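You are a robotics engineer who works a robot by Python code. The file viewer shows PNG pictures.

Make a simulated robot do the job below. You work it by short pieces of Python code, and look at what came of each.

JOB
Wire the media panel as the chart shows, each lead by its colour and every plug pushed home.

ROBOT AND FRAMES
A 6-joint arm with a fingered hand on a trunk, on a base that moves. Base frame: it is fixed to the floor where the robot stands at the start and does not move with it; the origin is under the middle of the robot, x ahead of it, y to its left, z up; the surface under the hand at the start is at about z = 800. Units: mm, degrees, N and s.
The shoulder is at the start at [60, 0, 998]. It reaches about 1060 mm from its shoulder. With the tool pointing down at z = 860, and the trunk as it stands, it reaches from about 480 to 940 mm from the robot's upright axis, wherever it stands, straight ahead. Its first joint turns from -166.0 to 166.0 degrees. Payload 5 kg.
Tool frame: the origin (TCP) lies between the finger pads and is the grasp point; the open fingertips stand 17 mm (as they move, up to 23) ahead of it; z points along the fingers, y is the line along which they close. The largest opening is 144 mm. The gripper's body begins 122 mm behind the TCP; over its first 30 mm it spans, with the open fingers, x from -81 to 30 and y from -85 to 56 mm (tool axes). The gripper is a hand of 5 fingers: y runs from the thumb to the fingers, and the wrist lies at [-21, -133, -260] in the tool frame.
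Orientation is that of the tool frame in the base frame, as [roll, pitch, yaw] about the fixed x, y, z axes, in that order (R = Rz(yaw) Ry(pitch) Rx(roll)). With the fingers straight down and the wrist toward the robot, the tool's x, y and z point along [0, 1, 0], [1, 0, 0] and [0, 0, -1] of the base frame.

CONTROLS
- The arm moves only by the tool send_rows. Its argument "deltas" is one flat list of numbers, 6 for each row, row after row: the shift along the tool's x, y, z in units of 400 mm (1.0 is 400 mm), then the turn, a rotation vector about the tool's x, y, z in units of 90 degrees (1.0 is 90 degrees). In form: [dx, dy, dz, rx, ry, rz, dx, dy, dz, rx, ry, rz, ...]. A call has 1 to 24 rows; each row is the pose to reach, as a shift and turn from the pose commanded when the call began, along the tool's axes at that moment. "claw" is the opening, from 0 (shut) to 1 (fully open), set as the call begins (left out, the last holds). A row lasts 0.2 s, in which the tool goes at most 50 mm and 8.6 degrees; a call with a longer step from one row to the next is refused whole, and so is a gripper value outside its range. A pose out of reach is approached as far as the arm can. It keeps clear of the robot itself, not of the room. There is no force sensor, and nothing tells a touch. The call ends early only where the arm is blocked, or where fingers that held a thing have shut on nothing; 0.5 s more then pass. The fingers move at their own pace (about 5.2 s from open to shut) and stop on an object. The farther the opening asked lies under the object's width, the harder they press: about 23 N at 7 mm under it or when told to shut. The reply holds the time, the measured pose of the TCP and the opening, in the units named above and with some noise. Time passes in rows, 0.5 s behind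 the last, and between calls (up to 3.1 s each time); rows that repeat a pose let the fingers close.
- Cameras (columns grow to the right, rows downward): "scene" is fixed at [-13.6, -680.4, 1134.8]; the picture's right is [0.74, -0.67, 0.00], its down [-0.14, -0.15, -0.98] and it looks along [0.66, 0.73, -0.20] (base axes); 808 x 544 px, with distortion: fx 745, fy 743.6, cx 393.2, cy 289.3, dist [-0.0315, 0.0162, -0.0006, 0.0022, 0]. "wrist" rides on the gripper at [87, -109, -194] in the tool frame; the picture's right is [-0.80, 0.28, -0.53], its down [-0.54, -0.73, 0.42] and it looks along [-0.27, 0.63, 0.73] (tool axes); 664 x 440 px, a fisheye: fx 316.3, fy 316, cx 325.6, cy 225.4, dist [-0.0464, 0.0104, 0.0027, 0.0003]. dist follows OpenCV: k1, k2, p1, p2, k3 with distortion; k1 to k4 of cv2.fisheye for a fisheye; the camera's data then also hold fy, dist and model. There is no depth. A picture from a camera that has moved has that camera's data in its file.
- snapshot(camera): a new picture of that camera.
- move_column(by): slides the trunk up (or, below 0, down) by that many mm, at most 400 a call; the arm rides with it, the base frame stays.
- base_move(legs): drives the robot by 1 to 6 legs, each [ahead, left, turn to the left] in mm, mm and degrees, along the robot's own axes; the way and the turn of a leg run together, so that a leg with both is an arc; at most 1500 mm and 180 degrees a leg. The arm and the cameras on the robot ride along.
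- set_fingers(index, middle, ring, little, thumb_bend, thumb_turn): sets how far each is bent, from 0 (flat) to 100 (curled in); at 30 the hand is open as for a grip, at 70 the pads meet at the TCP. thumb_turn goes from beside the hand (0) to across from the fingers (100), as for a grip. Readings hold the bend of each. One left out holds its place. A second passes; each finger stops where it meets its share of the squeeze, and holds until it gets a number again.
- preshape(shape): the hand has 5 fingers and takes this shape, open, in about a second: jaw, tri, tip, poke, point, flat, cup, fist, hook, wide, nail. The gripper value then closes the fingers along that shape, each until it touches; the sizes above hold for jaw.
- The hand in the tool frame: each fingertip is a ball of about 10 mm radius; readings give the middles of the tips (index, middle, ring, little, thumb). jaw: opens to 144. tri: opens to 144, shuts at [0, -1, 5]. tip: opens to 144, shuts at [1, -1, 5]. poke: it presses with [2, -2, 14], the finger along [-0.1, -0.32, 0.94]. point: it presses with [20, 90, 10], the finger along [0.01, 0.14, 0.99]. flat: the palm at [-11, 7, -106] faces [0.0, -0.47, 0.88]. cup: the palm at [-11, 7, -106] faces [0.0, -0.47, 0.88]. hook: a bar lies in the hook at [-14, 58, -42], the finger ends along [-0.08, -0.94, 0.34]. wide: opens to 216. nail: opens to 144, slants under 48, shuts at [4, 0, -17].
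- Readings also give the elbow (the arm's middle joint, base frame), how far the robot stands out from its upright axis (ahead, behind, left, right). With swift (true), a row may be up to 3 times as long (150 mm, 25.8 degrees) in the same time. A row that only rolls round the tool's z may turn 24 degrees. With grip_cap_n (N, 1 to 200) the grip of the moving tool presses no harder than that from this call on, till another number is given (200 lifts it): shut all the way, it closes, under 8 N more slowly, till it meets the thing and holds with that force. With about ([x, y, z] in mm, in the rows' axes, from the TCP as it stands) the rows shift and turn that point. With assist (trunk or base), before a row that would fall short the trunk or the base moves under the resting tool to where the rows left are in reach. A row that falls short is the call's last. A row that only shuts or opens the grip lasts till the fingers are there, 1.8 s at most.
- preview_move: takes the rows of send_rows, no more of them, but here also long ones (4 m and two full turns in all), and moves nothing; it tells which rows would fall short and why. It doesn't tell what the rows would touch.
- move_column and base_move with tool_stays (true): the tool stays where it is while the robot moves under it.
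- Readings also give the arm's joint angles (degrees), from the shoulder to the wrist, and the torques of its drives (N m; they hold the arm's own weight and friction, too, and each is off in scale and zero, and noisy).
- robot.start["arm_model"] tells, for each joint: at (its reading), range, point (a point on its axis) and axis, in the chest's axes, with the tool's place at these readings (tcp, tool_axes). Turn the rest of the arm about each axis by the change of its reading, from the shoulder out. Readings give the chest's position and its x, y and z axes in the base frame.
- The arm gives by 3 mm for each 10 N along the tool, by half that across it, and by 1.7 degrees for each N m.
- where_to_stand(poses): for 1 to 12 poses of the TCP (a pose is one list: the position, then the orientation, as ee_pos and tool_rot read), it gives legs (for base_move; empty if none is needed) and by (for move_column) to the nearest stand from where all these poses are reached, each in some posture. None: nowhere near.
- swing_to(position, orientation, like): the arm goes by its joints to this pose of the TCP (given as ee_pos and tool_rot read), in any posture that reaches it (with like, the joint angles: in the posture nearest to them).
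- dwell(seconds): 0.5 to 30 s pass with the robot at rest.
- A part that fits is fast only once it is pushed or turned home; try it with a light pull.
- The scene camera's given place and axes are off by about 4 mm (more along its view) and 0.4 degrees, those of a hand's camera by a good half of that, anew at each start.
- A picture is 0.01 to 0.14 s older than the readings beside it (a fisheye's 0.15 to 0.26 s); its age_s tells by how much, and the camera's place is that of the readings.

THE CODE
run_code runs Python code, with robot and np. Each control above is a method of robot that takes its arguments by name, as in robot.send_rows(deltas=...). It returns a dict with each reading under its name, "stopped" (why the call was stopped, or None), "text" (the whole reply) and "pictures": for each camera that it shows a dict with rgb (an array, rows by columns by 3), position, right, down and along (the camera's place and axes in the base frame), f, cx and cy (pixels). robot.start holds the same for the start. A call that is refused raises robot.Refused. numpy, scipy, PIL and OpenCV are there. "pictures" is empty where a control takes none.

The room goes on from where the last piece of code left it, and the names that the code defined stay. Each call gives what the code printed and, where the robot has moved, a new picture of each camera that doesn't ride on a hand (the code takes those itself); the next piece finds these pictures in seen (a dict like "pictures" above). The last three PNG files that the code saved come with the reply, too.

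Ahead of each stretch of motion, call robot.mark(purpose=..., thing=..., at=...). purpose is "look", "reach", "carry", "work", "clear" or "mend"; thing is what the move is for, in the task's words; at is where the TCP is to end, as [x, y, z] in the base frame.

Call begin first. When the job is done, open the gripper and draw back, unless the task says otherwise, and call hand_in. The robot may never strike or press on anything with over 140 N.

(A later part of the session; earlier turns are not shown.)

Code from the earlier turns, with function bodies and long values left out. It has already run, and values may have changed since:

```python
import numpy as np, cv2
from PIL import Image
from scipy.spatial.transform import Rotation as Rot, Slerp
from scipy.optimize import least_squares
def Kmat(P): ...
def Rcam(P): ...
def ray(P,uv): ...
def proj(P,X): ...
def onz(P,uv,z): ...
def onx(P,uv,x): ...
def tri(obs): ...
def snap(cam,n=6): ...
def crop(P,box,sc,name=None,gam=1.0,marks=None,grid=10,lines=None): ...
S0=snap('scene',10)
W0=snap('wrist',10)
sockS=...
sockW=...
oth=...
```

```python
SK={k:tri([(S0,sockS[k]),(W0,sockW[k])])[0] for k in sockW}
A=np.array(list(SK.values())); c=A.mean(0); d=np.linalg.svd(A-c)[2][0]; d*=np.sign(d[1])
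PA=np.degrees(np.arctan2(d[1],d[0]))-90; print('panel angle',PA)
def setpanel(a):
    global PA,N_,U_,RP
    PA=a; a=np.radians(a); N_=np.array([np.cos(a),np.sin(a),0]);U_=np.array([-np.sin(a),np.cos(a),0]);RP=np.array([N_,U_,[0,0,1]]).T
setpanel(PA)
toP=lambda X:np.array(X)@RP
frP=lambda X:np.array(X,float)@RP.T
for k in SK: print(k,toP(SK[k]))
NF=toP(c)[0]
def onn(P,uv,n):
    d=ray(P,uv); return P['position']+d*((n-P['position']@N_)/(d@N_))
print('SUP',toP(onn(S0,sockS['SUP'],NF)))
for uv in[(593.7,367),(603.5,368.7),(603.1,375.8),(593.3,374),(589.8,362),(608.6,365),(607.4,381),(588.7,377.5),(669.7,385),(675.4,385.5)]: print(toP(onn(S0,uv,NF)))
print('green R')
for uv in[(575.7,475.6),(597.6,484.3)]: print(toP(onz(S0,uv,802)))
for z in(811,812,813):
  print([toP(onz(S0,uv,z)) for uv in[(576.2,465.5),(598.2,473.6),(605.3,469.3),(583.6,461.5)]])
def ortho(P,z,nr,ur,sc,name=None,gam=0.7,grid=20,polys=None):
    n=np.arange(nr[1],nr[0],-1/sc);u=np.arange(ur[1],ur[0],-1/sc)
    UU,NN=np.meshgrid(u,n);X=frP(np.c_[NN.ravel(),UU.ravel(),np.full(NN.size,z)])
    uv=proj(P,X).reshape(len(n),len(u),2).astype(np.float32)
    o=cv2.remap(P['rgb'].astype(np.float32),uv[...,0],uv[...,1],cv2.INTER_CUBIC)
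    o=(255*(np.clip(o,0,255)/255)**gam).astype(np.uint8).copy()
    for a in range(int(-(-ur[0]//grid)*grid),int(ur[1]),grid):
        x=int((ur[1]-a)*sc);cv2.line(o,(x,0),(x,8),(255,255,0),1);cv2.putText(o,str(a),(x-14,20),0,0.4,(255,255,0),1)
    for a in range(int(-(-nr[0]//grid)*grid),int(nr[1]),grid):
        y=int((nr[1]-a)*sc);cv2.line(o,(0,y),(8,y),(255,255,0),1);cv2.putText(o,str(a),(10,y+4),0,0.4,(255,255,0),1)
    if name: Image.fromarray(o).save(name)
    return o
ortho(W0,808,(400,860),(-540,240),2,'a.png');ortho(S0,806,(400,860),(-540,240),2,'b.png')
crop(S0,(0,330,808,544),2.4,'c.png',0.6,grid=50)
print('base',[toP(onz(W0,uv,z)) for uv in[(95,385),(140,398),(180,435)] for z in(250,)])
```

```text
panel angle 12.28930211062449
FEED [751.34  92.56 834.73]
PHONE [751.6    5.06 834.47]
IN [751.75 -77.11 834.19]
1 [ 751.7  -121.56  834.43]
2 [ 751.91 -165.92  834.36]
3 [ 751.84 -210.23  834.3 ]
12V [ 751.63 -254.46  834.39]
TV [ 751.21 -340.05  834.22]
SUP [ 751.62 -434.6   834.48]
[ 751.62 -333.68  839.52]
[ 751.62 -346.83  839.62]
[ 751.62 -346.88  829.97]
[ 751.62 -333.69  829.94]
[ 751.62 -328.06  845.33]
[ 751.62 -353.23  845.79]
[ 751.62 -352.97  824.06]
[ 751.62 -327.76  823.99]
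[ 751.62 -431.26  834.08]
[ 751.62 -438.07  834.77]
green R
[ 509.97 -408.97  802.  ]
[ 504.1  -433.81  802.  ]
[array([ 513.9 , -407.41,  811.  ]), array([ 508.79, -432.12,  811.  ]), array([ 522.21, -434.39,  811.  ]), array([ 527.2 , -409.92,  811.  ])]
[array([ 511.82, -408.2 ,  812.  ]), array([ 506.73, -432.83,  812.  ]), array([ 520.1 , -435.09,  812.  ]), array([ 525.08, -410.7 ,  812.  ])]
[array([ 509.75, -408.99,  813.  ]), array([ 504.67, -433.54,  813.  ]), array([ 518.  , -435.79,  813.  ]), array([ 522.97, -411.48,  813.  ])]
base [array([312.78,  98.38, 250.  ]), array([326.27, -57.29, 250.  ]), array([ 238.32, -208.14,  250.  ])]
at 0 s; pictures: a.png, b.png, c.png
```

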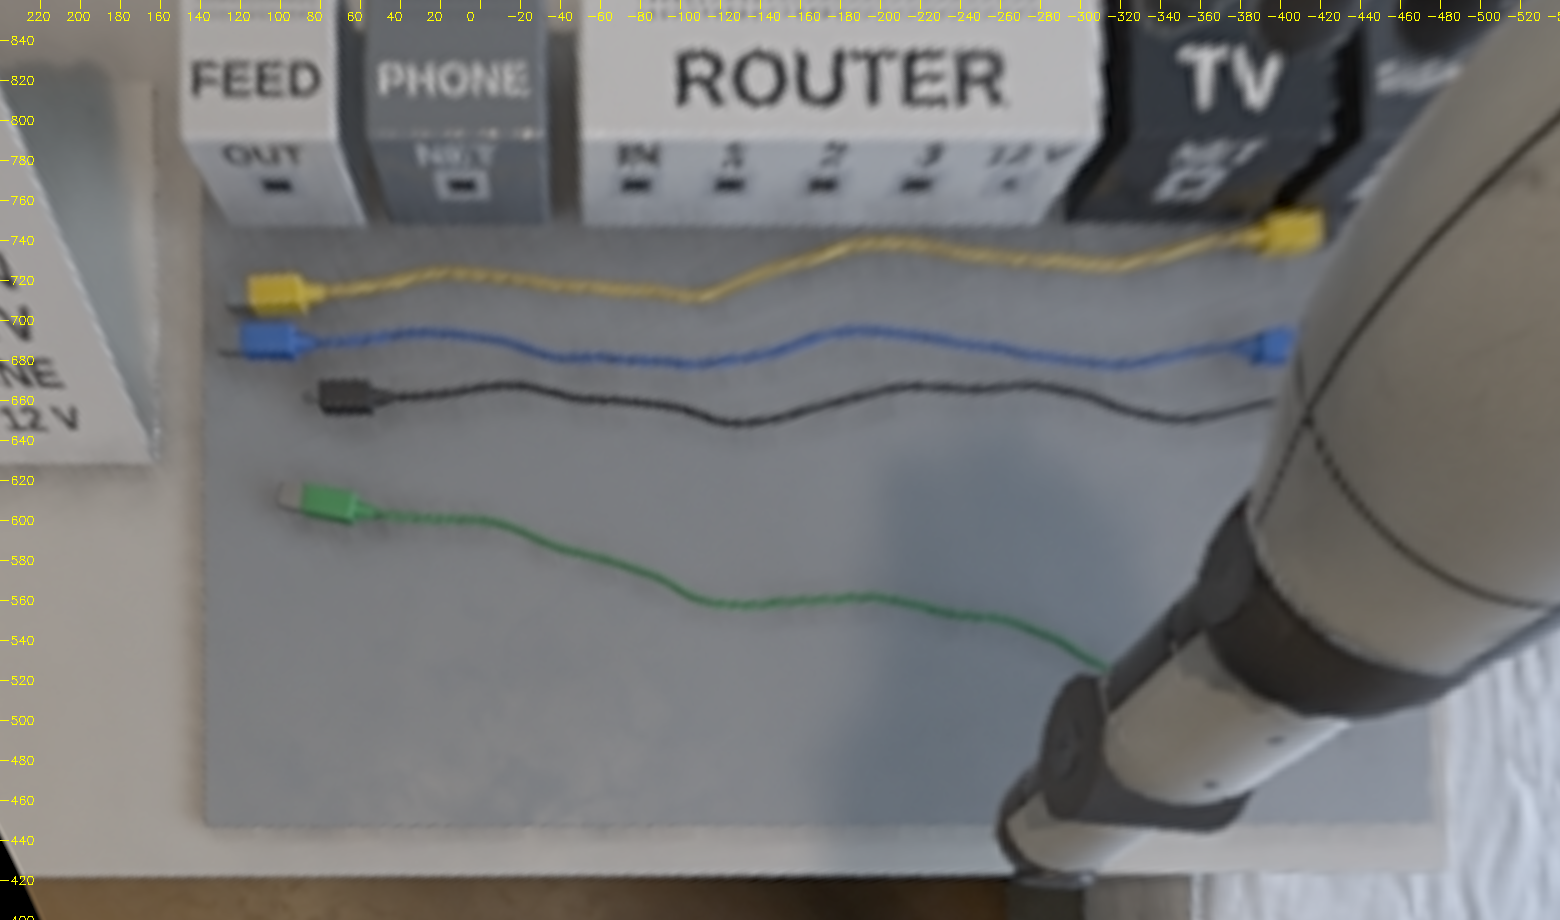

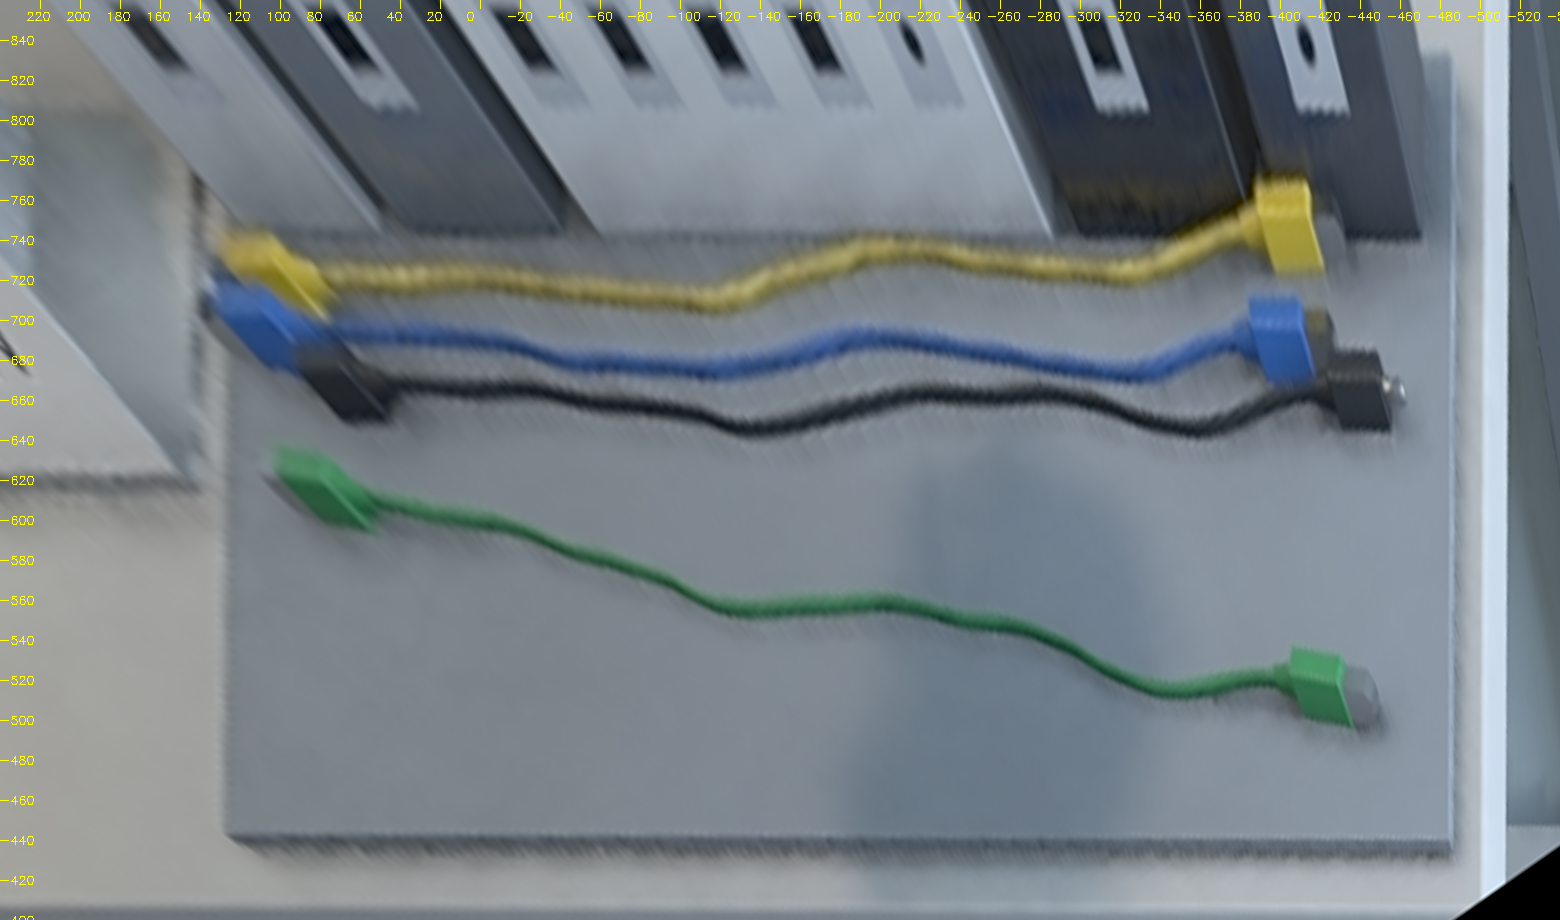

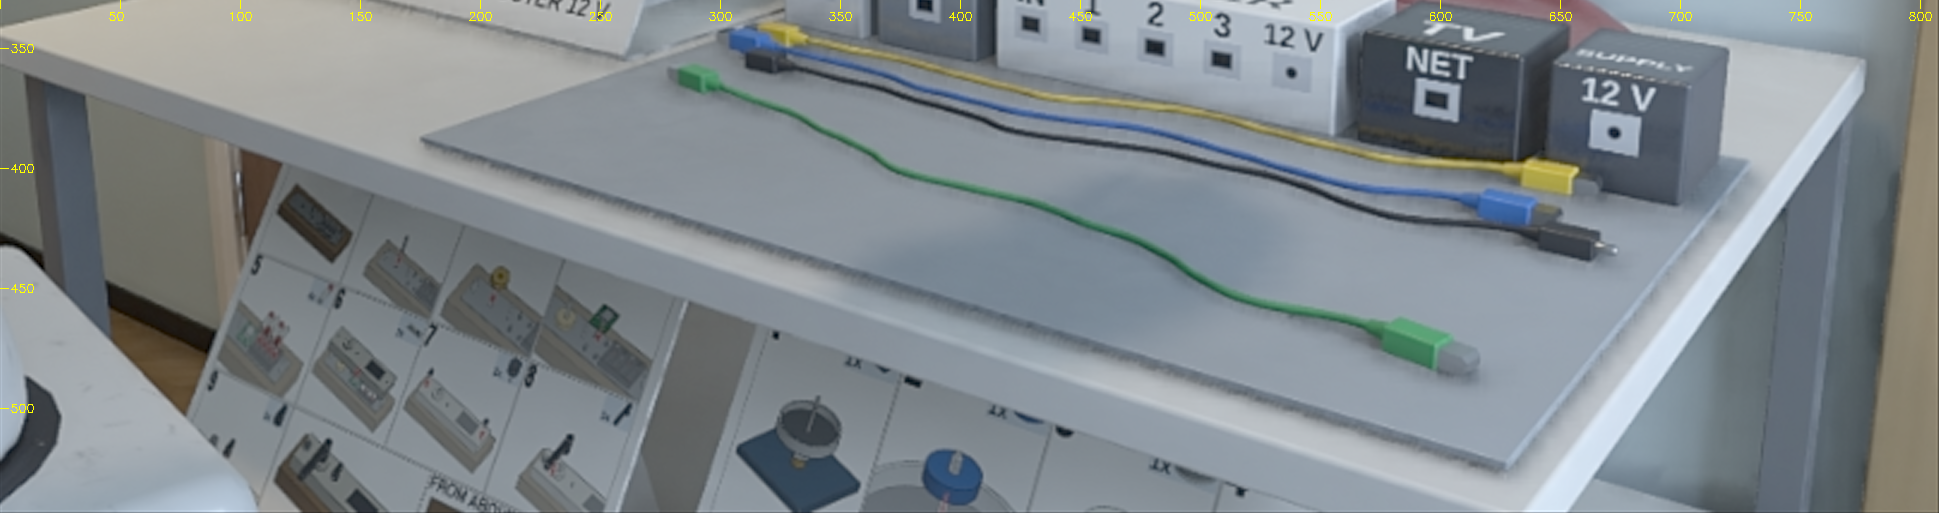

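```python
for k,(a,b) in {'chartTR':((320.3,182),(122,41)),'chartBR':((260.8,354),(75,211)),'standBack':((299,323),(113,129))}.items():
    X,e=tri([(S0,a),(W0,b)]);print(k,toP(X),e)
print('chart BL',toP(onz(S0,(103.5,316.5),800)))
AM=robot.start['arm_model']
q0=np.array(AM['at']);JP=np.array(AM['point']);JA=np.array(AM['axis']);JR=np.array(AM['range'])
idx=[0,1,3,4,5,6]
def fk(q,pts=False):
    R=np.eye(3);t=np.zeros(3);L=[]
    for i in idx:
        L.append(R@JP[i]+t)
        r=Rot.from_rotvec(JA[i]/np.linalg.norm(JA[i])*np.radians(q[i]-q0[i])).as_matrix()
        t=t+R@(JP[i]-r@JP[i]);R=R@r
    p=R@np.array(AM['tcp'])+t;Rt=R@np.array(AM['tool_axes']).T
    return (p,Rt,np.array(L)) if pts else (p,Rt)
def ik(p,R,qi,chest,head):
    Rc=Rot.from_euler('z',head,degrees=True).as_matrix()
    pl=Rc.T@(p-chest);Rl=Rc.T@R
    def f(x):
        q=np.zeros(7);q[idx]=x;a,b=fk(q)
        return np.r_[a-pl,300*Rot.from_matrix(b@Rl.T).as_rotvec()]
    s=least_squares(f,np.clip(np.array(qi)[idx],JR[idx,0]+.01,JR[idx,1]-.01),bounds=(JR[idx,0],JR[idx,1]))
    q=np.zeros(7);q[idx]=s.x;return q,np.linalg.norm(s.fun)
def Rtool(psi,ty=0,tx=0):
    # psi: heading of tool x in the panel frame (0 = into sockets, 90 = left); then turn about tool y, tool x
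    return (Rot.from_euler('xyz',[180,0,psi+PA],degrees=True)*Rot.from_euler('x',tx,degrees=True)*Rot.from_euler('y',ty,degrees=True)).as_matrix()
def simpath(way,base,head,cz=998,qi=q0):
    chest=frP([base[0],base[1],cz]);q=qi.copy();prev=None
    for nm,p,psi in way:
        cur=np.r_[p,psi];worst=0;m5=999
        if prev is None: prev=cur
        for t in np.linspace(0,1,7)[1:]:
            v=prev+(cur-prev)*t;q,e=ik(frP(v[:3]),Rtool(v[3]),q,chest,head);worst=max(worst,e);m5=min(m5,abs(q[5]))
        prev=cur;print(nm,np.round(q[idx]),round(worst,1),round(m5))
way=[('bL',(690,105,790),90),('FEED',(735,92,817),0),('bR',(686,-400,790),-90),('IN',(735,-77,817),0),('yL',(714,100,790),90),('1',(735,-121,817),0),('yR',(742,-408,790),-90),('TV',(735,-340,817),0),('gL',(608,76,790),80),('PH',(735,5,817),0),('gR',(515,-422,790),-102),('3',(735,-210,817),0),('kR',(658,-440,790),-90),('SUP',(735,-434,817),0)]
for b,h in[((90,-170),PA),((90,-170),0),((80,-100),0)]:
    print(b,h);simpath(way,b,h)
```

```text
chartTR [ 788.31  166.27 1059.8 ] [array([-1.3,  0.4]), array([ 1.4, -0.5])]
chartBR [634.75 163.95 799.14] [array([-1.8,  0.1]), array([ 1.3, -0.5])]
standBack [800.41 199.86 816.7 ] [array([12.9, -3.5]), array([-10. ,   4.5])]
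chart BL [635.86 583.46 800.  ]
(90, -170) 12.28930211062449
bL [-32.  21. 114. -65.  26.  76.] 0.0 26
FEED [-35.  50.  63. -65. 111.  95.] 0.0 39
bR [ 17.  54.  59. -57. 128. 118.] 0.0 112
IN [-22.  36.  86. -62.  91.  99.] 0.0 91
yL [-30.  23. 111. -61.  25.  71.] 0.0 25
1 [-18.  34.  90. -62.  87.  99.] 0.0 36
yR [ 17.  70.  29. -78. 156.  95.] 0.0 95
TV [  4.  30.  96. -63.  71.  92.] 0.0 71
gL [-38.  12. 128. -73.  34.  94.] 0.0 34
PH [-29.  41.  77. -63. 100.  98.] 0.0 45
gR [ 27.  32.  97. -42. 105. 135.] 0.0 102
3 [ -9.  31.  95. -63.  80.  97.] 0.0 80
kR [ 21.  51.  64. -56. 124. 117.] 0.0 88
SUP [ 13.  32.  93. -63.  65.  86.] 0.0 65
(90, -170) 0
bL [-45.  22. 113. -64.  27.  76.] 0.0 27
FEED [-48.  51.  60. -66. 113.  94.] 0.0 41
bR [  4.  53.  60. -56. 128. 119.] 0.0 113
IN [-35.  37.  85. -62.  93.  99.] 0.0 93
yL [-43.  24. 109. -61.  26.  71.] 0.0 26
1 [-31.  35.  88. -62.  89.  99.] 0.0 37
yR [  3.  69.  31. -76. 154.  98.] 0.0 96
TV [-10.  30.  96. -63.  72.  92.] 0.0 72
gL [-51.  13. 126. -73.  35.  93.] 0.0 35
PH [-42.  43.  75. -63. 101.  98.] 0.0 46
gR [ 14.  31.  98. -42. 105. 136.] 0.0 103
3 [-23.  31.  94. -63.  81.  97.] 0.0 81
kR [  8.  51.  65. -55. 124. 119.] 0.0 89
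SUP [ -1.  32.  93. -63.  66.  87.] 0.0 66
(80, -100) 0
bL [-37.  19. 118. -64.  20.  73.] 0.0 20
FEED [-43.  46.  70. -64. 104.  96.] 0.0 34
bR [  9.  61.  47. -65. 137. 107.] 0.0 106
IN [-29.  35.  88. -62.  87.  97.] 0.0 87
yL [-36.  21. 114. -59.  20.  67.] 0.0 20
1 [-25.  33.  91. -63.  83.  96.] 0.0 30
yR [  8.  76.  18. -88. 164.  82.] 16.0 92
TV [ -3.  32.  92. -63.  68.  87.] 0.0 68
gL [-42.   9. 131. -76.  28.  93.] 0.0 28
PH [-36.  39.  81. -63.  95.  98.] 0.0 39
gR [ 19.  37.  88. -47. 109. 129.] 0.0 98
3 [-16.  31.  93. -63.  76.  94.] 0.0 76
kR [ 13.  58.  51. -63. 131. 108.] 0.0 85
SUP [  6.  36.  87. -62.  64.  81.] 0.0 64
at 0 s; pictures: none, as the robot has not moved
```

```python
crop(S0,(290,0,500,165),8,'a.png',0.6)
crop(W0,(250,120,520,430),4,'b.png',0.5,grid=20)
for psi in (90,0,180,-90):
  for nm,p in (('FEED',(735,92,817)),('bR',(686,-400,790)),('IN',(735,-77,817)),('SUP',(735,-434,817))):
    r=robot.where_to_stand(poses=[list(frP(p))+list(Rot.from_matrix(Rtool(psi)).as_euler('xyz',degrees=True))]);print(psi,nm,r['text'])
```

```text
90 FEED legs: []
by: 0.0
90 bR legs: [[0.0, -75.0, 0.0]]
by: 0.0
90 IN legs: []
by: 0.0
90 SUP legs: [[75.0, -75.0, 0.0]]
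by: 0.0
0 FEED legs: [[75.0, 75.0, 0.0]]
by: 0.0
0 bR legs: [[75.0, 0.0, 0.0]]
by: 0.0
0 IN legs: [[75.0, 0.0, 0.0]]
by: 0.0
0 SUP legs: [[75.0, -75.0, 0.0]]
by: 0.0
180 FEED legs: [[75.0, 75.0, 0.0]]
by: 0.0
180 bR legs: [[75.0, -150.0, 0.0]]
by: 0.0
180 IN legs: [[75.0, 0.0, 0.0]]
by: 0.0
180 SUP legs: None
by: None
-90 FEED legs: [[75.0, 75.0, 0.0]]
by: 0.0
-90 bR legs: None
by: None
-90 IN legs: [[75.0, 75.0, 0.0]]
by: 100.0
-90 SUP legs: None
by: None
at 0 s; pictures: scene, a.png, b.png
```

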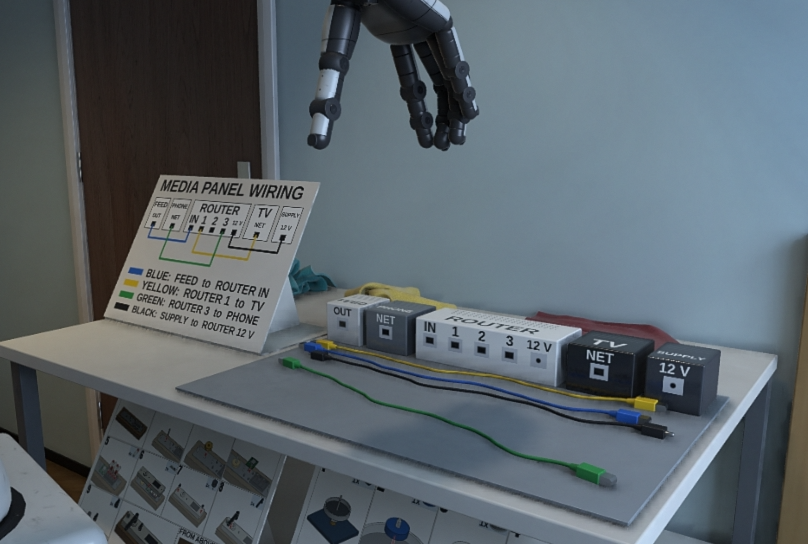

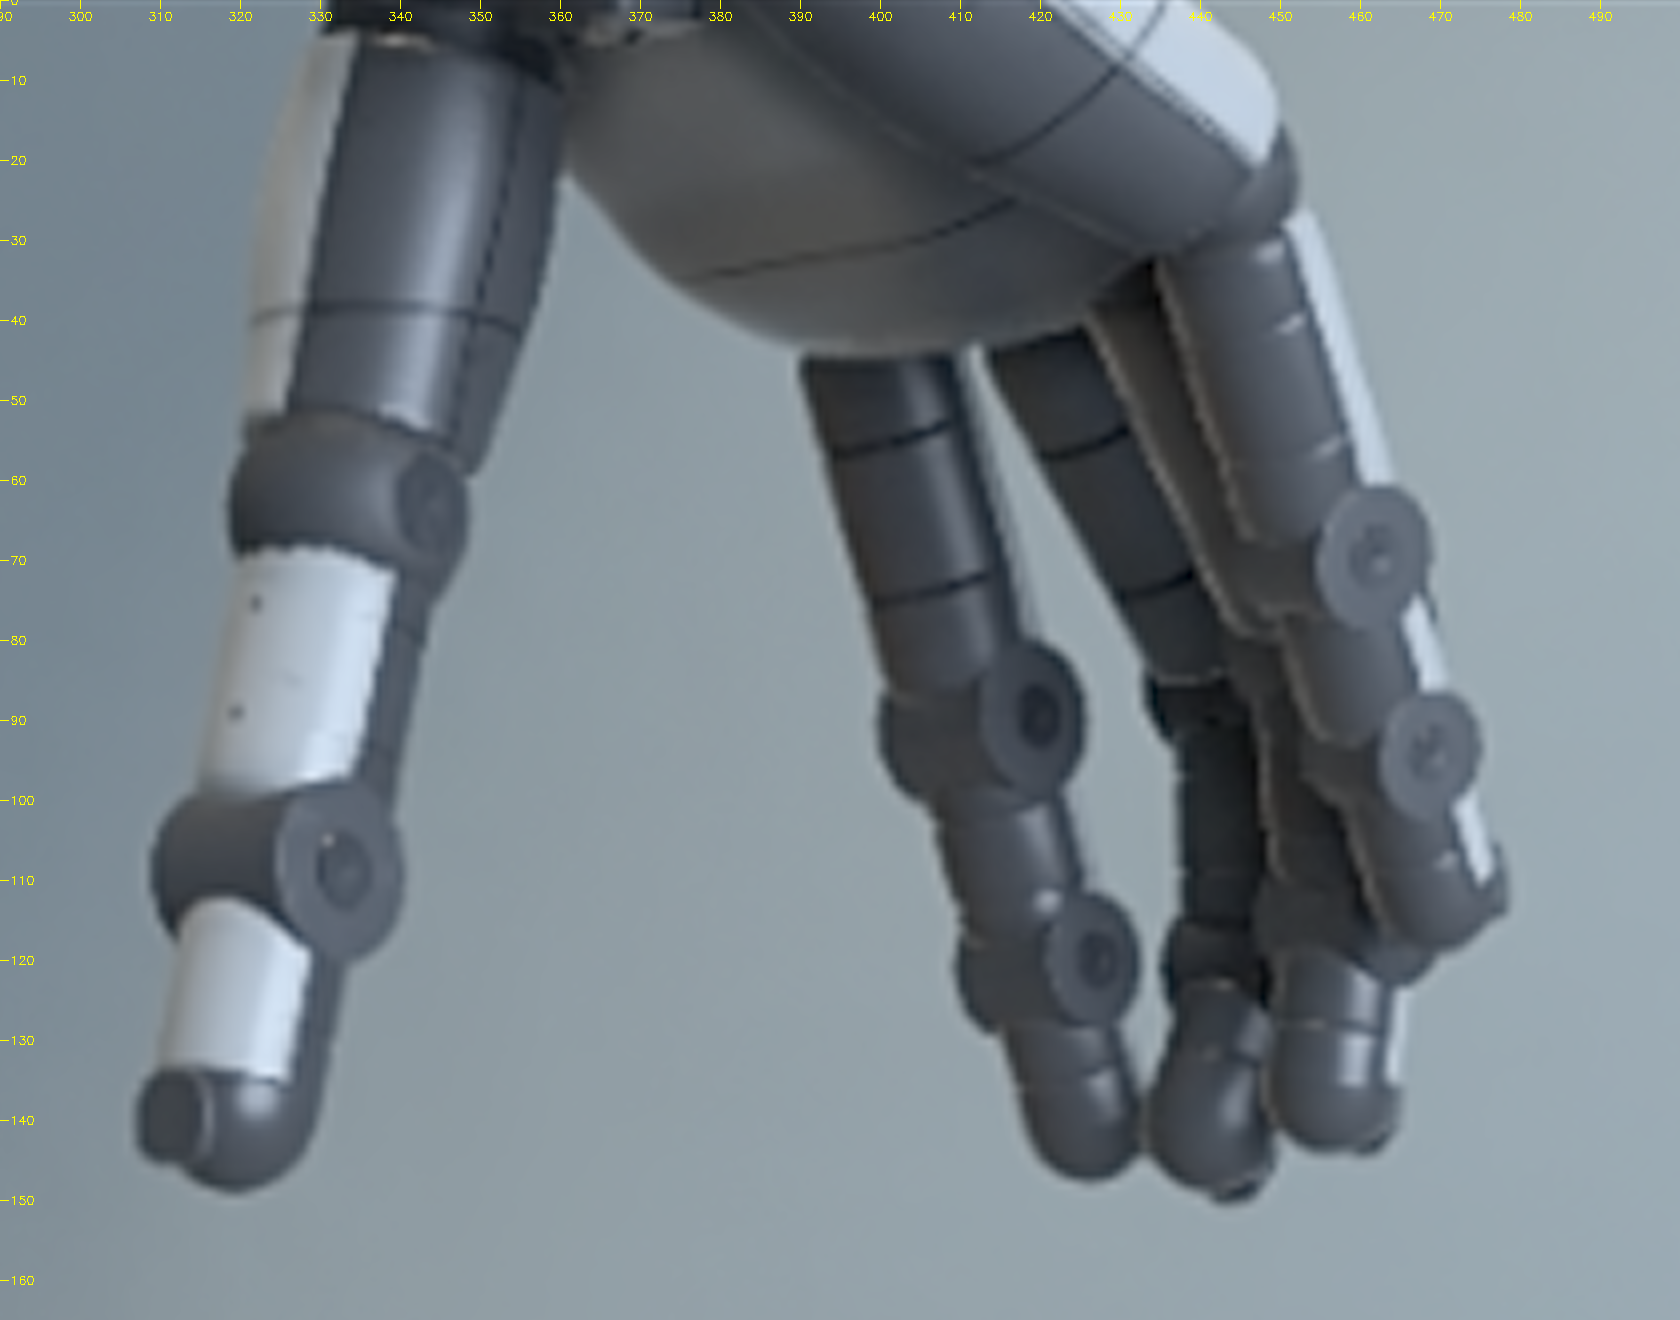

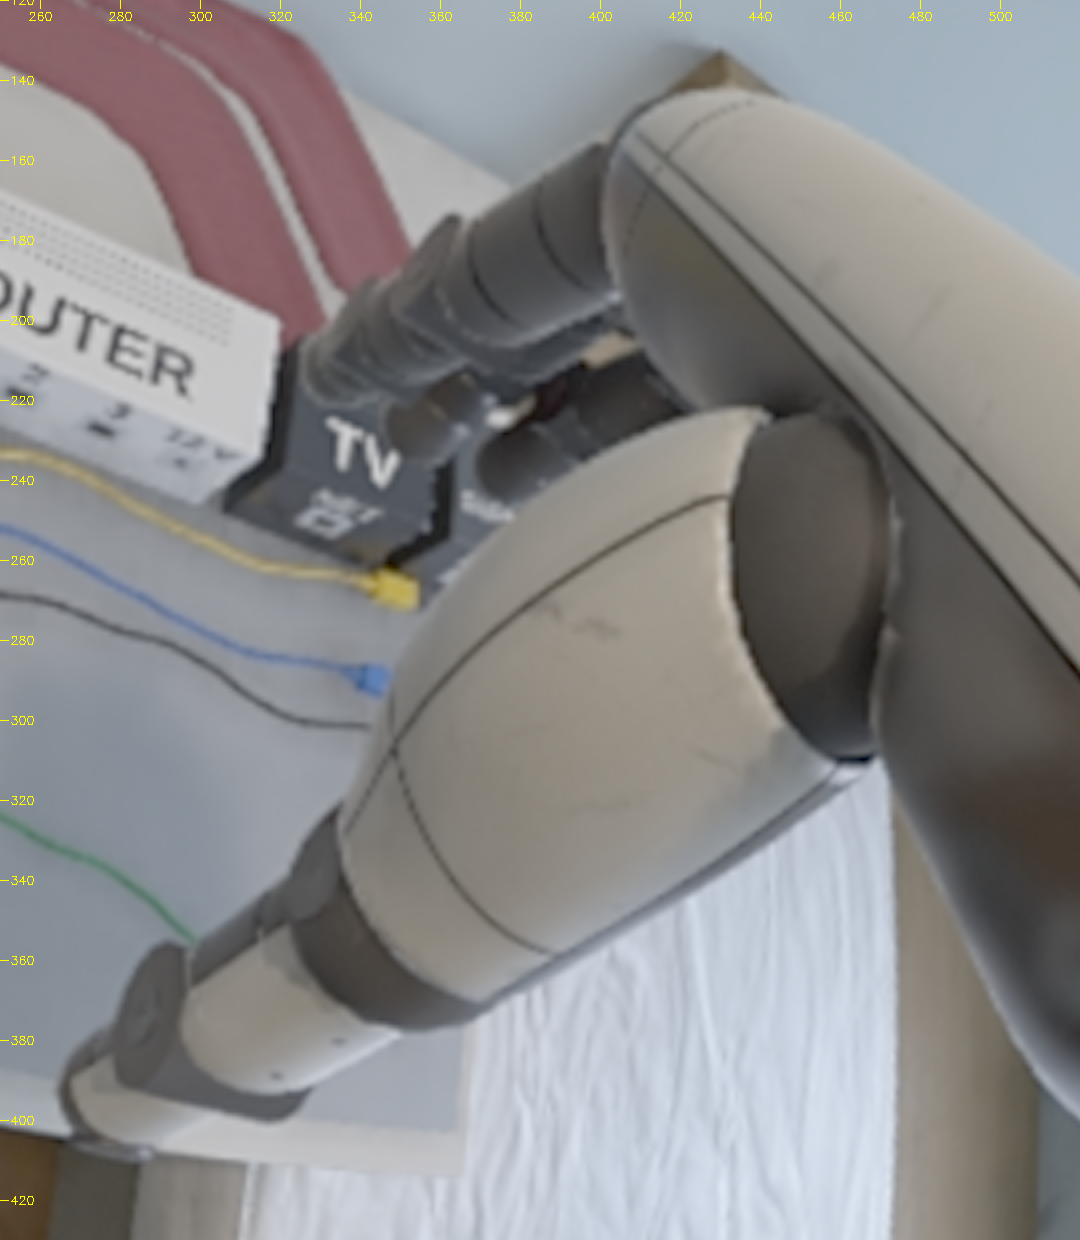

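```python
for uv,z in[((265,430),0),((267,408),0),((285,430),350),((311,430),450)]: print(uv,onz(W0,uv,z),toP(onz(W0,uv,z)))
def simpath(way,base,head,cz=998,qi=q0):
    chest=frP([base[0],base[1],cz]);q=qi.copy();prev=None
    for nm,p,psi,ty in way:
        cur=np.r_[p,psi,ty];worst=0;m5=999
        if prev is None: prev=cur
        for t in np.linspace(0,1,7)[1:]:
            v=prev+(cur-prev)*t;q,e=ik(frP(v[:3]),Rtool(v[3],v[4]),q,chest,head);worst=max(worst,e);m5=min(m5,abs(q[5]))
        prev=cur;print(nm,np.round(q[idx]),round(worst,1),round(m5))
print(Rtool(0,25).T@RP)
T=20
way=[('st',(520,-200,1100),90,0),('bR',(686,-396,817),-90,T),('IN',(735,-77,843),0,T),('yL',(714,100,817),90,T),('pull',(520,150,950),70,T),('1',(735,-121,843),0,T),('gL',(608,76,817),80,T),('PH',(735,5,843),0,T),('bL',(690,20,817),90,30),('FEED',(735,92,843),0,30),('yR',(700,-350,817),-80,T),('TV',(735,-340,843),0,T),('gR',(515,-422,817),-102,T),('3',(735,-210,843),0,T),('kR',(658,-440,817),-90,T),('SUP',(735,-434,843),0,T)]
for b,h in[((85,-150),PA),((85,-100),PA)]:
    print(b,h,frP([*b,0]));simpath(way,b,h)
crop(W0,(0,280,480,440),3.5,'b.png',0.45,grid=20)
```

```text
(265, 430) [ 414.24 -529.04    0.  ] [ 292.14 -605.08    0.  ]
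(267, 408) [ 516.53 -500.97    0.  ] [ 398.06 -599.43    0.  ]
(285, 430) [ 441.57 -446.05  350.  ] [ 336.51 -529.82  350.  ]
(311, 430) [ 467.03 -480.59  450.  ] [ 354.04 -568.98  450.  ]
[[ 0.91  0.    0.42]
 [ 0.   -1.    0.  ]
 [ 0.42 -0.   -0.91]]
(85, -150) 12.28930211062449 [ 114.98 -128.47    0.  ]
st [ 16. -33. 122.  -6.  65. -38.] 0.0 65
bR [ 11.  51.  64. -67. 124. 135.] 0.0 55
IN [-23.  24. 105. -69.  72. 128.] 0.0 72
yL [ -18.   18.  118. -121.   -6.  150.] 0.0 6
pull [-49. -15. 134. -59.  46.  95.] 8.7 3
1 [-19.  22. 108. -70.  68. 128.] 0.0 48
gL [ -24.    3.  138. -110.    8.  145.] 0.0 8
PH [-31.  29.  97. -68.  80. 128.] 0.0 20
bL [ -3.  15. 127. -74. -25. 108.] 0.0 10
FEED [-40.  33.  93. 154. -83.  10.] 0.0 12
yR [  4.  35.  97. 164. -85.  31.] 110.3 85
TV [  7.  19. 113. 134. -48. -34.] 70.2 48
gR [ 19.  23. 119. 164. -77.  39.] 116.1 62
3 [ -9.  19. 112. 141. -60. -22.] 84.8 60
kR [ 14.  35.  97. 164. -85.  32.] 111.3 70
SUP [ 17.  21. 109. 131. -41. -44.] 67.7 41
(85, -100) 12.28930211062449 [104.34 -79.62   0.  ]
st [ 27. -29. 120.   0.  67. -50.] 0.0 67
bR [ 15.  53.  60. -69. 125. 131.] 0.0 52
IN [-18.  22. 108. -70.  68. 128.] 0.0 68
yL [ -12.   16.  121. -104.  -10.  131.] 0.0 4
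pull [-42. -22. 139. -54.  42.  88.] 51.8 0
1 [-13.  20. 111. -70.  63. 127.] 0.0 44
gL [ -17.    0.  141. -141.    4.  172.] 2.7 4
PH [-26.  26. 102. -68.  75. 128.] 0.0 14
bL [  4.  15. 127. -79. -30. 110.] 0.1 9
FEED [-36.  29. 100. 150. -78.   8.] 0.0 12
yR [  9.  37.  93. 164. -87.  28.] 98.4 84
TV [ 12.  20. 111. 132. -44. -39.] 58.2 44
gR [ 23.  25. 114. 164. -80.  35.] 103.6 58
3 [ -3.  18. 113. 138. -55. -26.] 70.6 55
kR [ 18.  38.  92. 164. -87.  28.] 101.6 66
SUP [ 23.  24. 105. 132. -37. -51.] 57.9 37
at 0 s; pictures: b.png
```

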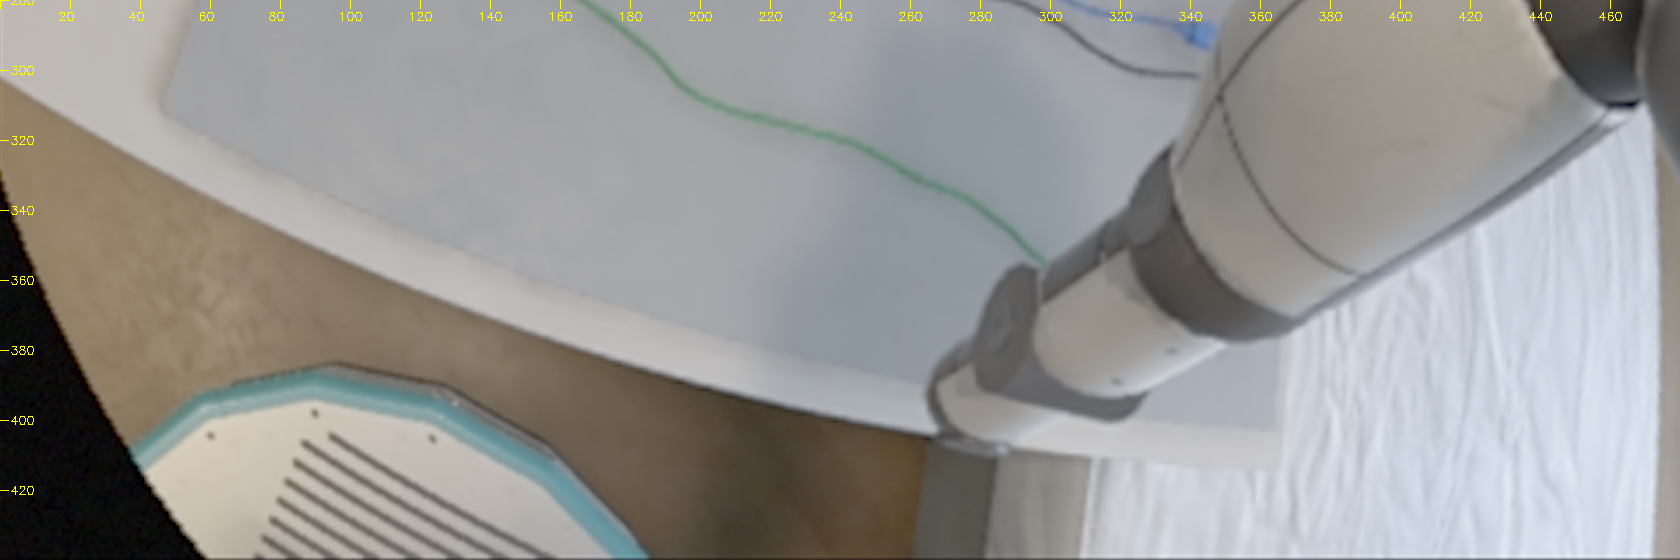

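```python
way=[('st',(600,-250,1000),60,0),('bR',(686,-396,817),-90,T),('IN',(735,-77,843),0,T),('yL',(714,100,817),90,T),('pull',(560,130,930),50,T),('1',(735,-121,843),0,T),('gL',(608,76,817),80,T),('PH',(735,5,843),0,T),('bL',(690,20,817),90,30),('FEED',(735,92,843),0,30),('yR',(710,-370,817),-85,T),('TV',(735,-340,843),0,T),('gR',(515,-422,817),-102,T),('3',(735,-210,843),0,T),('kR',(658,-440,817),-90,T),('SUP',(735,-434,843),0,T)]
for b,h,cz in[((85,-170),PA,850),((85,-170),PA,800)]:
    print(b,h,cz,frP([*b,0]));simpath(way,b,h,cz)
```

```text
(85, -170) 12.28930211062449 850 [ 119.24 -148.01    0.  ]
st [  5. -19. 105. -36.  70.   9.] 0.0 70
bR [ 10.  44.  55. -90. 154. 108.] 0.0 76
IN [-25.  16.  94. -70.  91. 108.] 0.0 91
yL [-20.   6. 109.   0.  27.  15.] 0.0 27
pull [-51. -10. 111. -64.  79.  88.] 0.0 29
1 [-21.  13.  98. -69.  86. 107.] 0.0 80
gL [-27. -11. 128. -28.  28.  54.] 0.0 28
PH [-33.  22.  85. -72.  99. 108.] 0.0 37
bL [ -6.   0. 120.  43.  30. -31.] 0.0 19
FEED [-42.  26.  82. -77. 100. 122.] 0.0 17
yR [  7.  46.  51. -92. 156. 104.] 0.0 108
TV [  4.   8. 104. -63.  65.  97.] 0.0 65
gR [ 18.  20.  92. -69. 132. 134.] 0.0 79
3 [-11.   9. 102. -67.  77. 104.] 0.0 77
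kR [ 14.  40.  62. -83. 144. 113.] 0.0 88
SUP [ 15.  10. 101. -58.  57.  90.] 0.0 57
(85, -170) 12.28930211062449 800 [ 119.24 -148.01    0.  ]
st [  5. -17.  97. -38.  79.   4.] 0.0 79
bR [  10.   41.   53. -100.  164.   97.] 10.0 84
IN [-25.  14.  89. -71.  97. 101.] 0.0 97
yL [-20.   4. 105.  -3.  35.  14.] 0.0 35
pull [-51. -10. 104. -64.  85.  81.] 0.0 37
1 [-21.  11.  93. -70.  92. 100.] 0.0 86
gL [-27. -14. 123. -26.  36.  46.] 0.0 36
PH [-33.  21.  80. -74. 106. 101.] 0.0 44
bL [ -6.  -3. 116.  32.  36. -22.] 0.0 27
FEED [-42.  25.  77. -79. 106. 115.] 0.0 25
yR [   6.   43.   50. -101.  164.   94.] 11.3 115
TV [  4.   6.  99. -62.  71.  90.] 0.0 71
gR [ 18.  18.  88. -77. 143. 123.] 0.0 85
3 [-11.   7.  97. -67.  83.  97.] 0.0 83
kR [ 14.  39.  55. -98. 160.  97.] 0.0 94
SUP [ 15.   9.  96. -56.  63.  82.] 0.0 63
at 0 s; pictures: none, as the robot has not moved
```

```python
def show(r):
    print('stopped',r['stopped'],'t',r['time'],'P',toP(r['ee_pos']),'rot',r['tool_rot'],'w',r['grip_width'])
    print(' tips',r['fingertips'],'bend',r['bend'])
    print(' q',r['joint angles'],'tau',r['joint torques'],'chest',r['chest position'])
robot.mark(purpose='reach',thing='blue lead, right plug',at=[656,-193,1025])
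r=robot.base_move(legs=[[119,-148,0]]);print(r['text'])
r=robot.move_column(by=-115);show(r)
r=robot.preshape(shape='tip');print(r['text'])
S1=snap('scene');W1=snap('wrist');W1['r']=r
crop(W1,(0,0,664,440),2.2,'a.png',0.7,grid=20)
c=proj(S1,r['ee_pos']);crop(S1,(c[0]-150,c[1]-230,c[0]+110,c[1]+30),5,'b.png',0.6,grid=20)
```

```text
time: 1.8
ee_pos: [653.8, -193.7, 1137.8]
tool_rot: [-179.9, -0.1, 89.8]
grip_width: 143.6
shape: jaw
bend: [30.0, 30.0, 30.0, 30.0, 30.0, 97.0]
fingertips: [[9.5, 81.5, 4.7], [-15.5, 82.3, 5.7], [-39.1, 82.8, -0.7], [-61.2, 79.6, -26.1], [-0.2, -83.6, 2.7]]
joint angles: [10.9, -16.0, 0.0, 104.3, -9.8, 65.0, -30.9]
joint torques: [0.31, -13.61, -0.1, -15.51, 0.53, -2.07, 0.04]
elbow: [119.8, -140.3, 1350.3]
trunk travel left (down, up): [-407.0, 183.0]
robot x, y, heading: [117.3, -150.1, -0.1]
stands out: [644.0, 319.0, 319.0, 319.0]
chest position: [116.7, -149.2, 998.8]
chest axes: [[1.0, -0.0015, -0.0004], [0.0015, 1.0, -0.0002], [0.0004, 0.0002, 1.0]]
stopped None t 3.8 P [ 597.5  -329.32 1025.2 ] rot [-180.0, -0.1, 89.8] w 143.6
 tips [[9.5, 81.5, 4.7], [-15.5, 82.3, 5.7], [-39.1, 82.8, -0.7], [-61.2, 79.6, -26.1], [-0.2, -83.6, 2.7]] bend [30.0, 30.0, 30.0, 30.0, 30.0, 97.0]
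 q [10.8, -16.0, 0.0, 104.3, -9.8, 65.0, -30.9] tau [-0.1, -13.42, -0.24, -15.87, 0.57, -2.15, 0.14] chest [117.1, -148.5, 883.5]
time: 4.7
ee_pos: [653.8, -194.6, 1025.0]
tool_rot: [180.0, 0.0, 89.8]
grip_width: 139.8
shape: tip
bend: [32.0, 92.0, 92.0, 93.0, 31.0, 97.0]
fingertips: [[1.7, 76.4, 6.3], [-13.3, -4.9, -65.2], [-35.7, -9.1, -72.0], [-52.5, -13.2, -79.4], [-0.2, -83.6, 2.7]]
joint angles: [10.8, -16.0, 0.0, 104.3, -9.9, 65.0, -30.7]
joint torques: [0.07, -13.06, 0.06, -15.61, 0.52, -2.0, 0.12]
elbow: [117.2, -139.0, 1234.5]
trunk travel left (down, up): [-292.0, 298.0]
robot x, y, heading: [117.4, -150.2, -0.1]
stands out: [626.0, 319.0, 319.0, 319.0]
chest position: [117.1, -148.5, 883.5]
chest axes: [[1.0, -0.0015, -0.0004], [0.0015, 1.0, -0.0003], [0.0004, 0.0003, 1.0]]
at 5 s; pictures: scene, a.png, b.png
```

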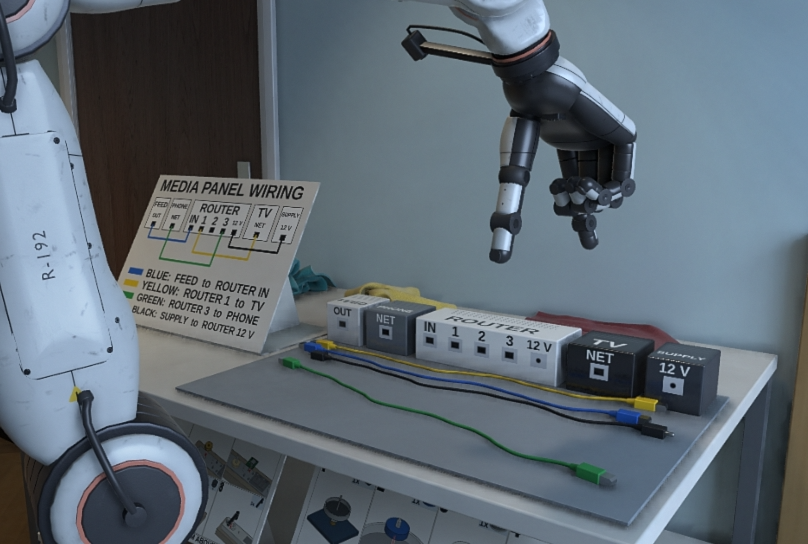

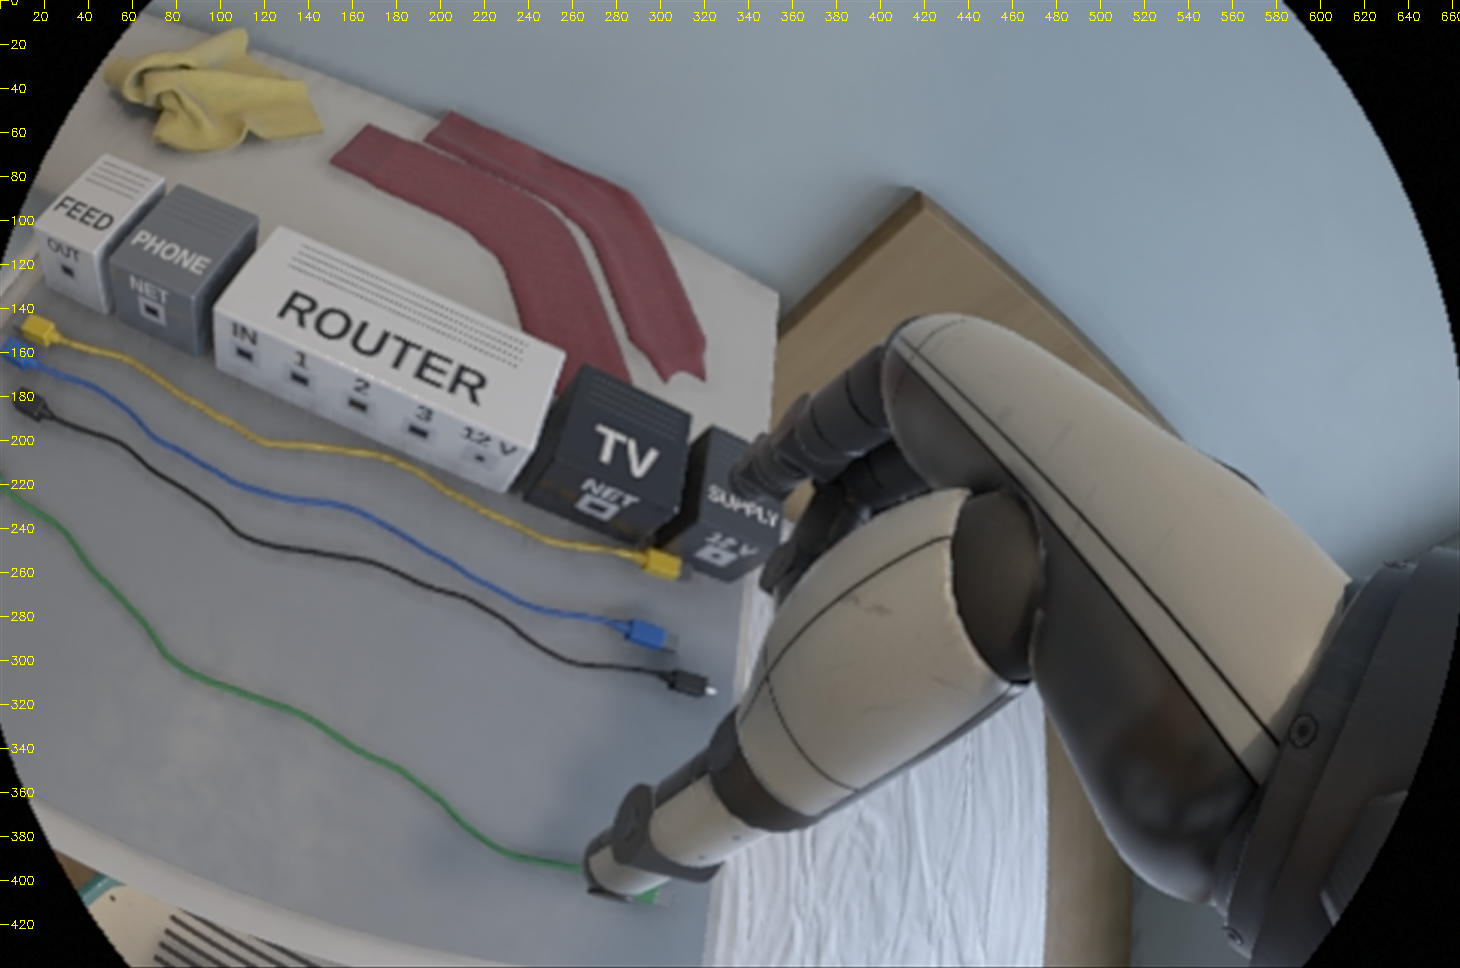

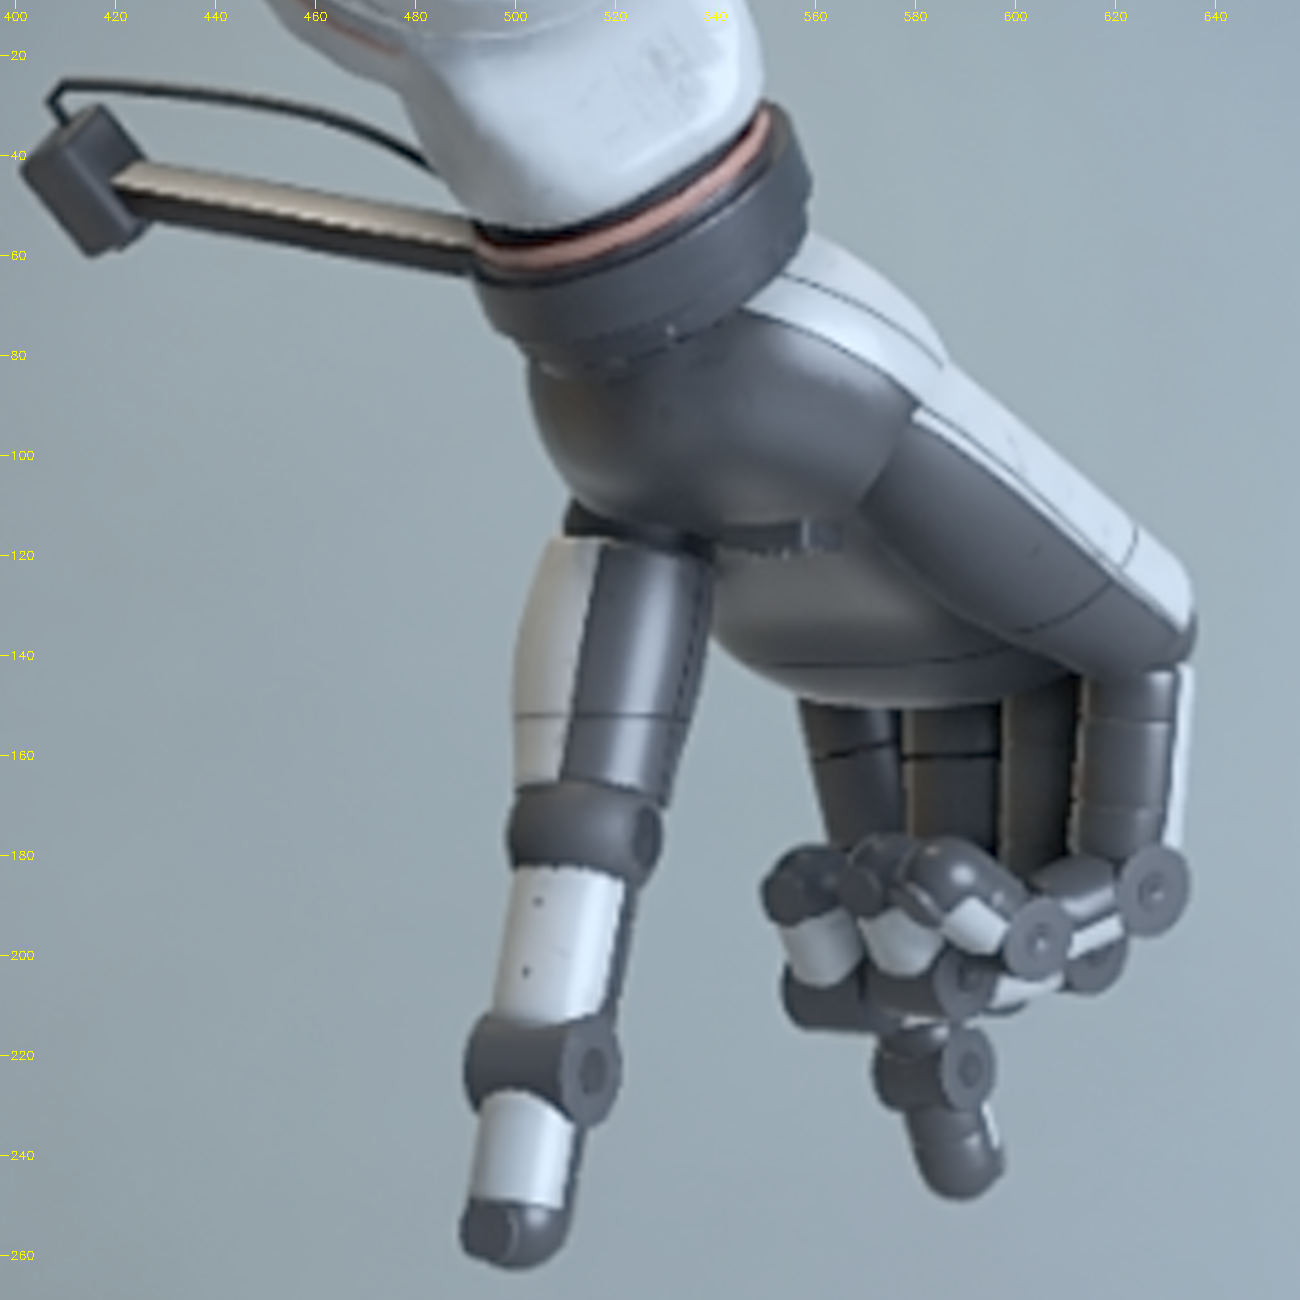

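```python
def Rof(r): return Rot.from_euler('xyz',r['tool_rot'],degrees=True).as_matrix()
CMD=[np.array([653.8,-194.2,1025.1]),Rot.from_euler('xyz',[180,-0.05,89.8],degrees=True).as_matrix()]
LAST=r; LOG=[]
def angs(R):
    M=Rot.from_euler('z',PA,degrees=True).as_matrix().T@R
    a=Rot.from_matrix(np.diag([1,-1,-1.])@M).as_euler('ZXY',degrees=True)
    return np.array([-a[0],a[2],a[1]])  # psi, ty, tx
def cur6(): return np.r_[toP(CMD[0]),angs(CMD[1])]
def show(r):
    print('stopped',r['stopped'],'t',r['time'],'meas',toP(r['ee_pos']),angs(Rof(r)),'cmd',cur6(),'w',r['grip_width'])
    print('  idx',r['fingertips'][0],'thumb',r['fingertips'][4],'q',r['joint angles'],'tau',r['joint torques'],'cz',r['chest position'][2])
from scipy.interpolate import PchipInterpolator
def plan(ways,v=35,w=7.5,ease=True,nmin=1):
    W=np.array([cur6()]+[np.r_[x,np.zeros(6-len(x))] for x in ways],float)
    cost=lambda D:np.maximum(np.linalg.norm(D[:,:3],axis=1)/v,np.linalg.norm(D[:,3:],axis=1)/w)+1e-6
    s=np.r_[0,np.cumsum(cost(np.diff(W,axis=0)))]
    f=PchipInterpolator(s,W);t=np.linspace(0,s[-1],400);D=f(t)
    L=np.r_[0,np.cumsum(cost(np.diff(D,axis=0)))]
    n=max(nmin,1)
    while True:
        k=np.arange(n);sp=np.minimum(1,np.minimum(k+1,n-k)/2.5) if ease else np.ones(n)
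        if sp.sum()>=L[-1]-1e-3:break
        n+=1
    return f(np.interp(np.cumsum(sp)/sp.sum()*L[-1],L,t))
def rows_of(pts):
    out=[]
    for x in pts:
        p=frP(x[:3]);R=Rtool(*x[3:6])
        out+=list(CMD[1].T@(p-CMD[0])/400)+list(Rot.from_matrix(CMD[1].T@R).as_rotvec(degrees=True)/90)
    return [float(a) for a in out]
def run(pts,quiet=False,**kw):
    global LAST
    pts=np.array(pts);nc=-(-len(pts)//24)
    for ch in np.array_split(pts,nc):
        r=robot.send_rows(deltas=rows_of(ch),**kw);LAST=r
        CMD[0]=frP(ch[-1][:3]);CMD[1]=Rtool(*ch[-1][3:6])
        LOG.append((cur6(),{k:v for k,v in r.items() if k!='pictures'}))
        if not quiet or r['stopped']: show(r)
        if r['stopped']: print(r['text']);raise RuntimeError('stopped')
    return r
def go(ways,v=35,w=7.5,ease=True,nmin=1,hold=0,**kw):
    pts=plan(ways,v,w,ease,nmin)
    if hold: pts=np.r_[pts,np.repeat(pts[-1:],hold,0)]
    return run(pts,**kw)
def prev(ways):
    pts=plan(ways);pts=pts[np.unique(np.linspace(0,len(pts)-1,min(24,len(pts))).round().astype(int))]
    print(robot.preview_move(deltas=rows_of(pts))['text'])
W0['r']=robot.start;S0['r']=robot.start;S1['r']=r
VW=[W0,W1];VS=[S0,S1]
def look(n=6):
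    global W,S
    W=snap('wrist',n);S=snap('scene',n);W['r']=S['r']={k:v for k,v in LAST.items() if k!='pictures'};W['cmd']=S['cmd']=(CMD[0].copy(),CMD[1].copy());VW.append(W);VS.append(S);return len(VW)-1
print(cur6())
prev([(630,-350,960,0,12),(683,-392,870,-90,20),(686,-396,817,-90,20)])
```

```text
[ 597.48 -328.91 1025.1    77.51    0.05    0.  ]
every row is in reach
fingertips at the last pose, as now bent (base frame): [[680.0, -261.0, 811.0], [751.0, -207.0, 873.0], [750.0, -182.0, 872.0], [750.0, -164.0, 875.0], [835.0, -225.0, 814.0]]
at 5 s; pictures: scene
```

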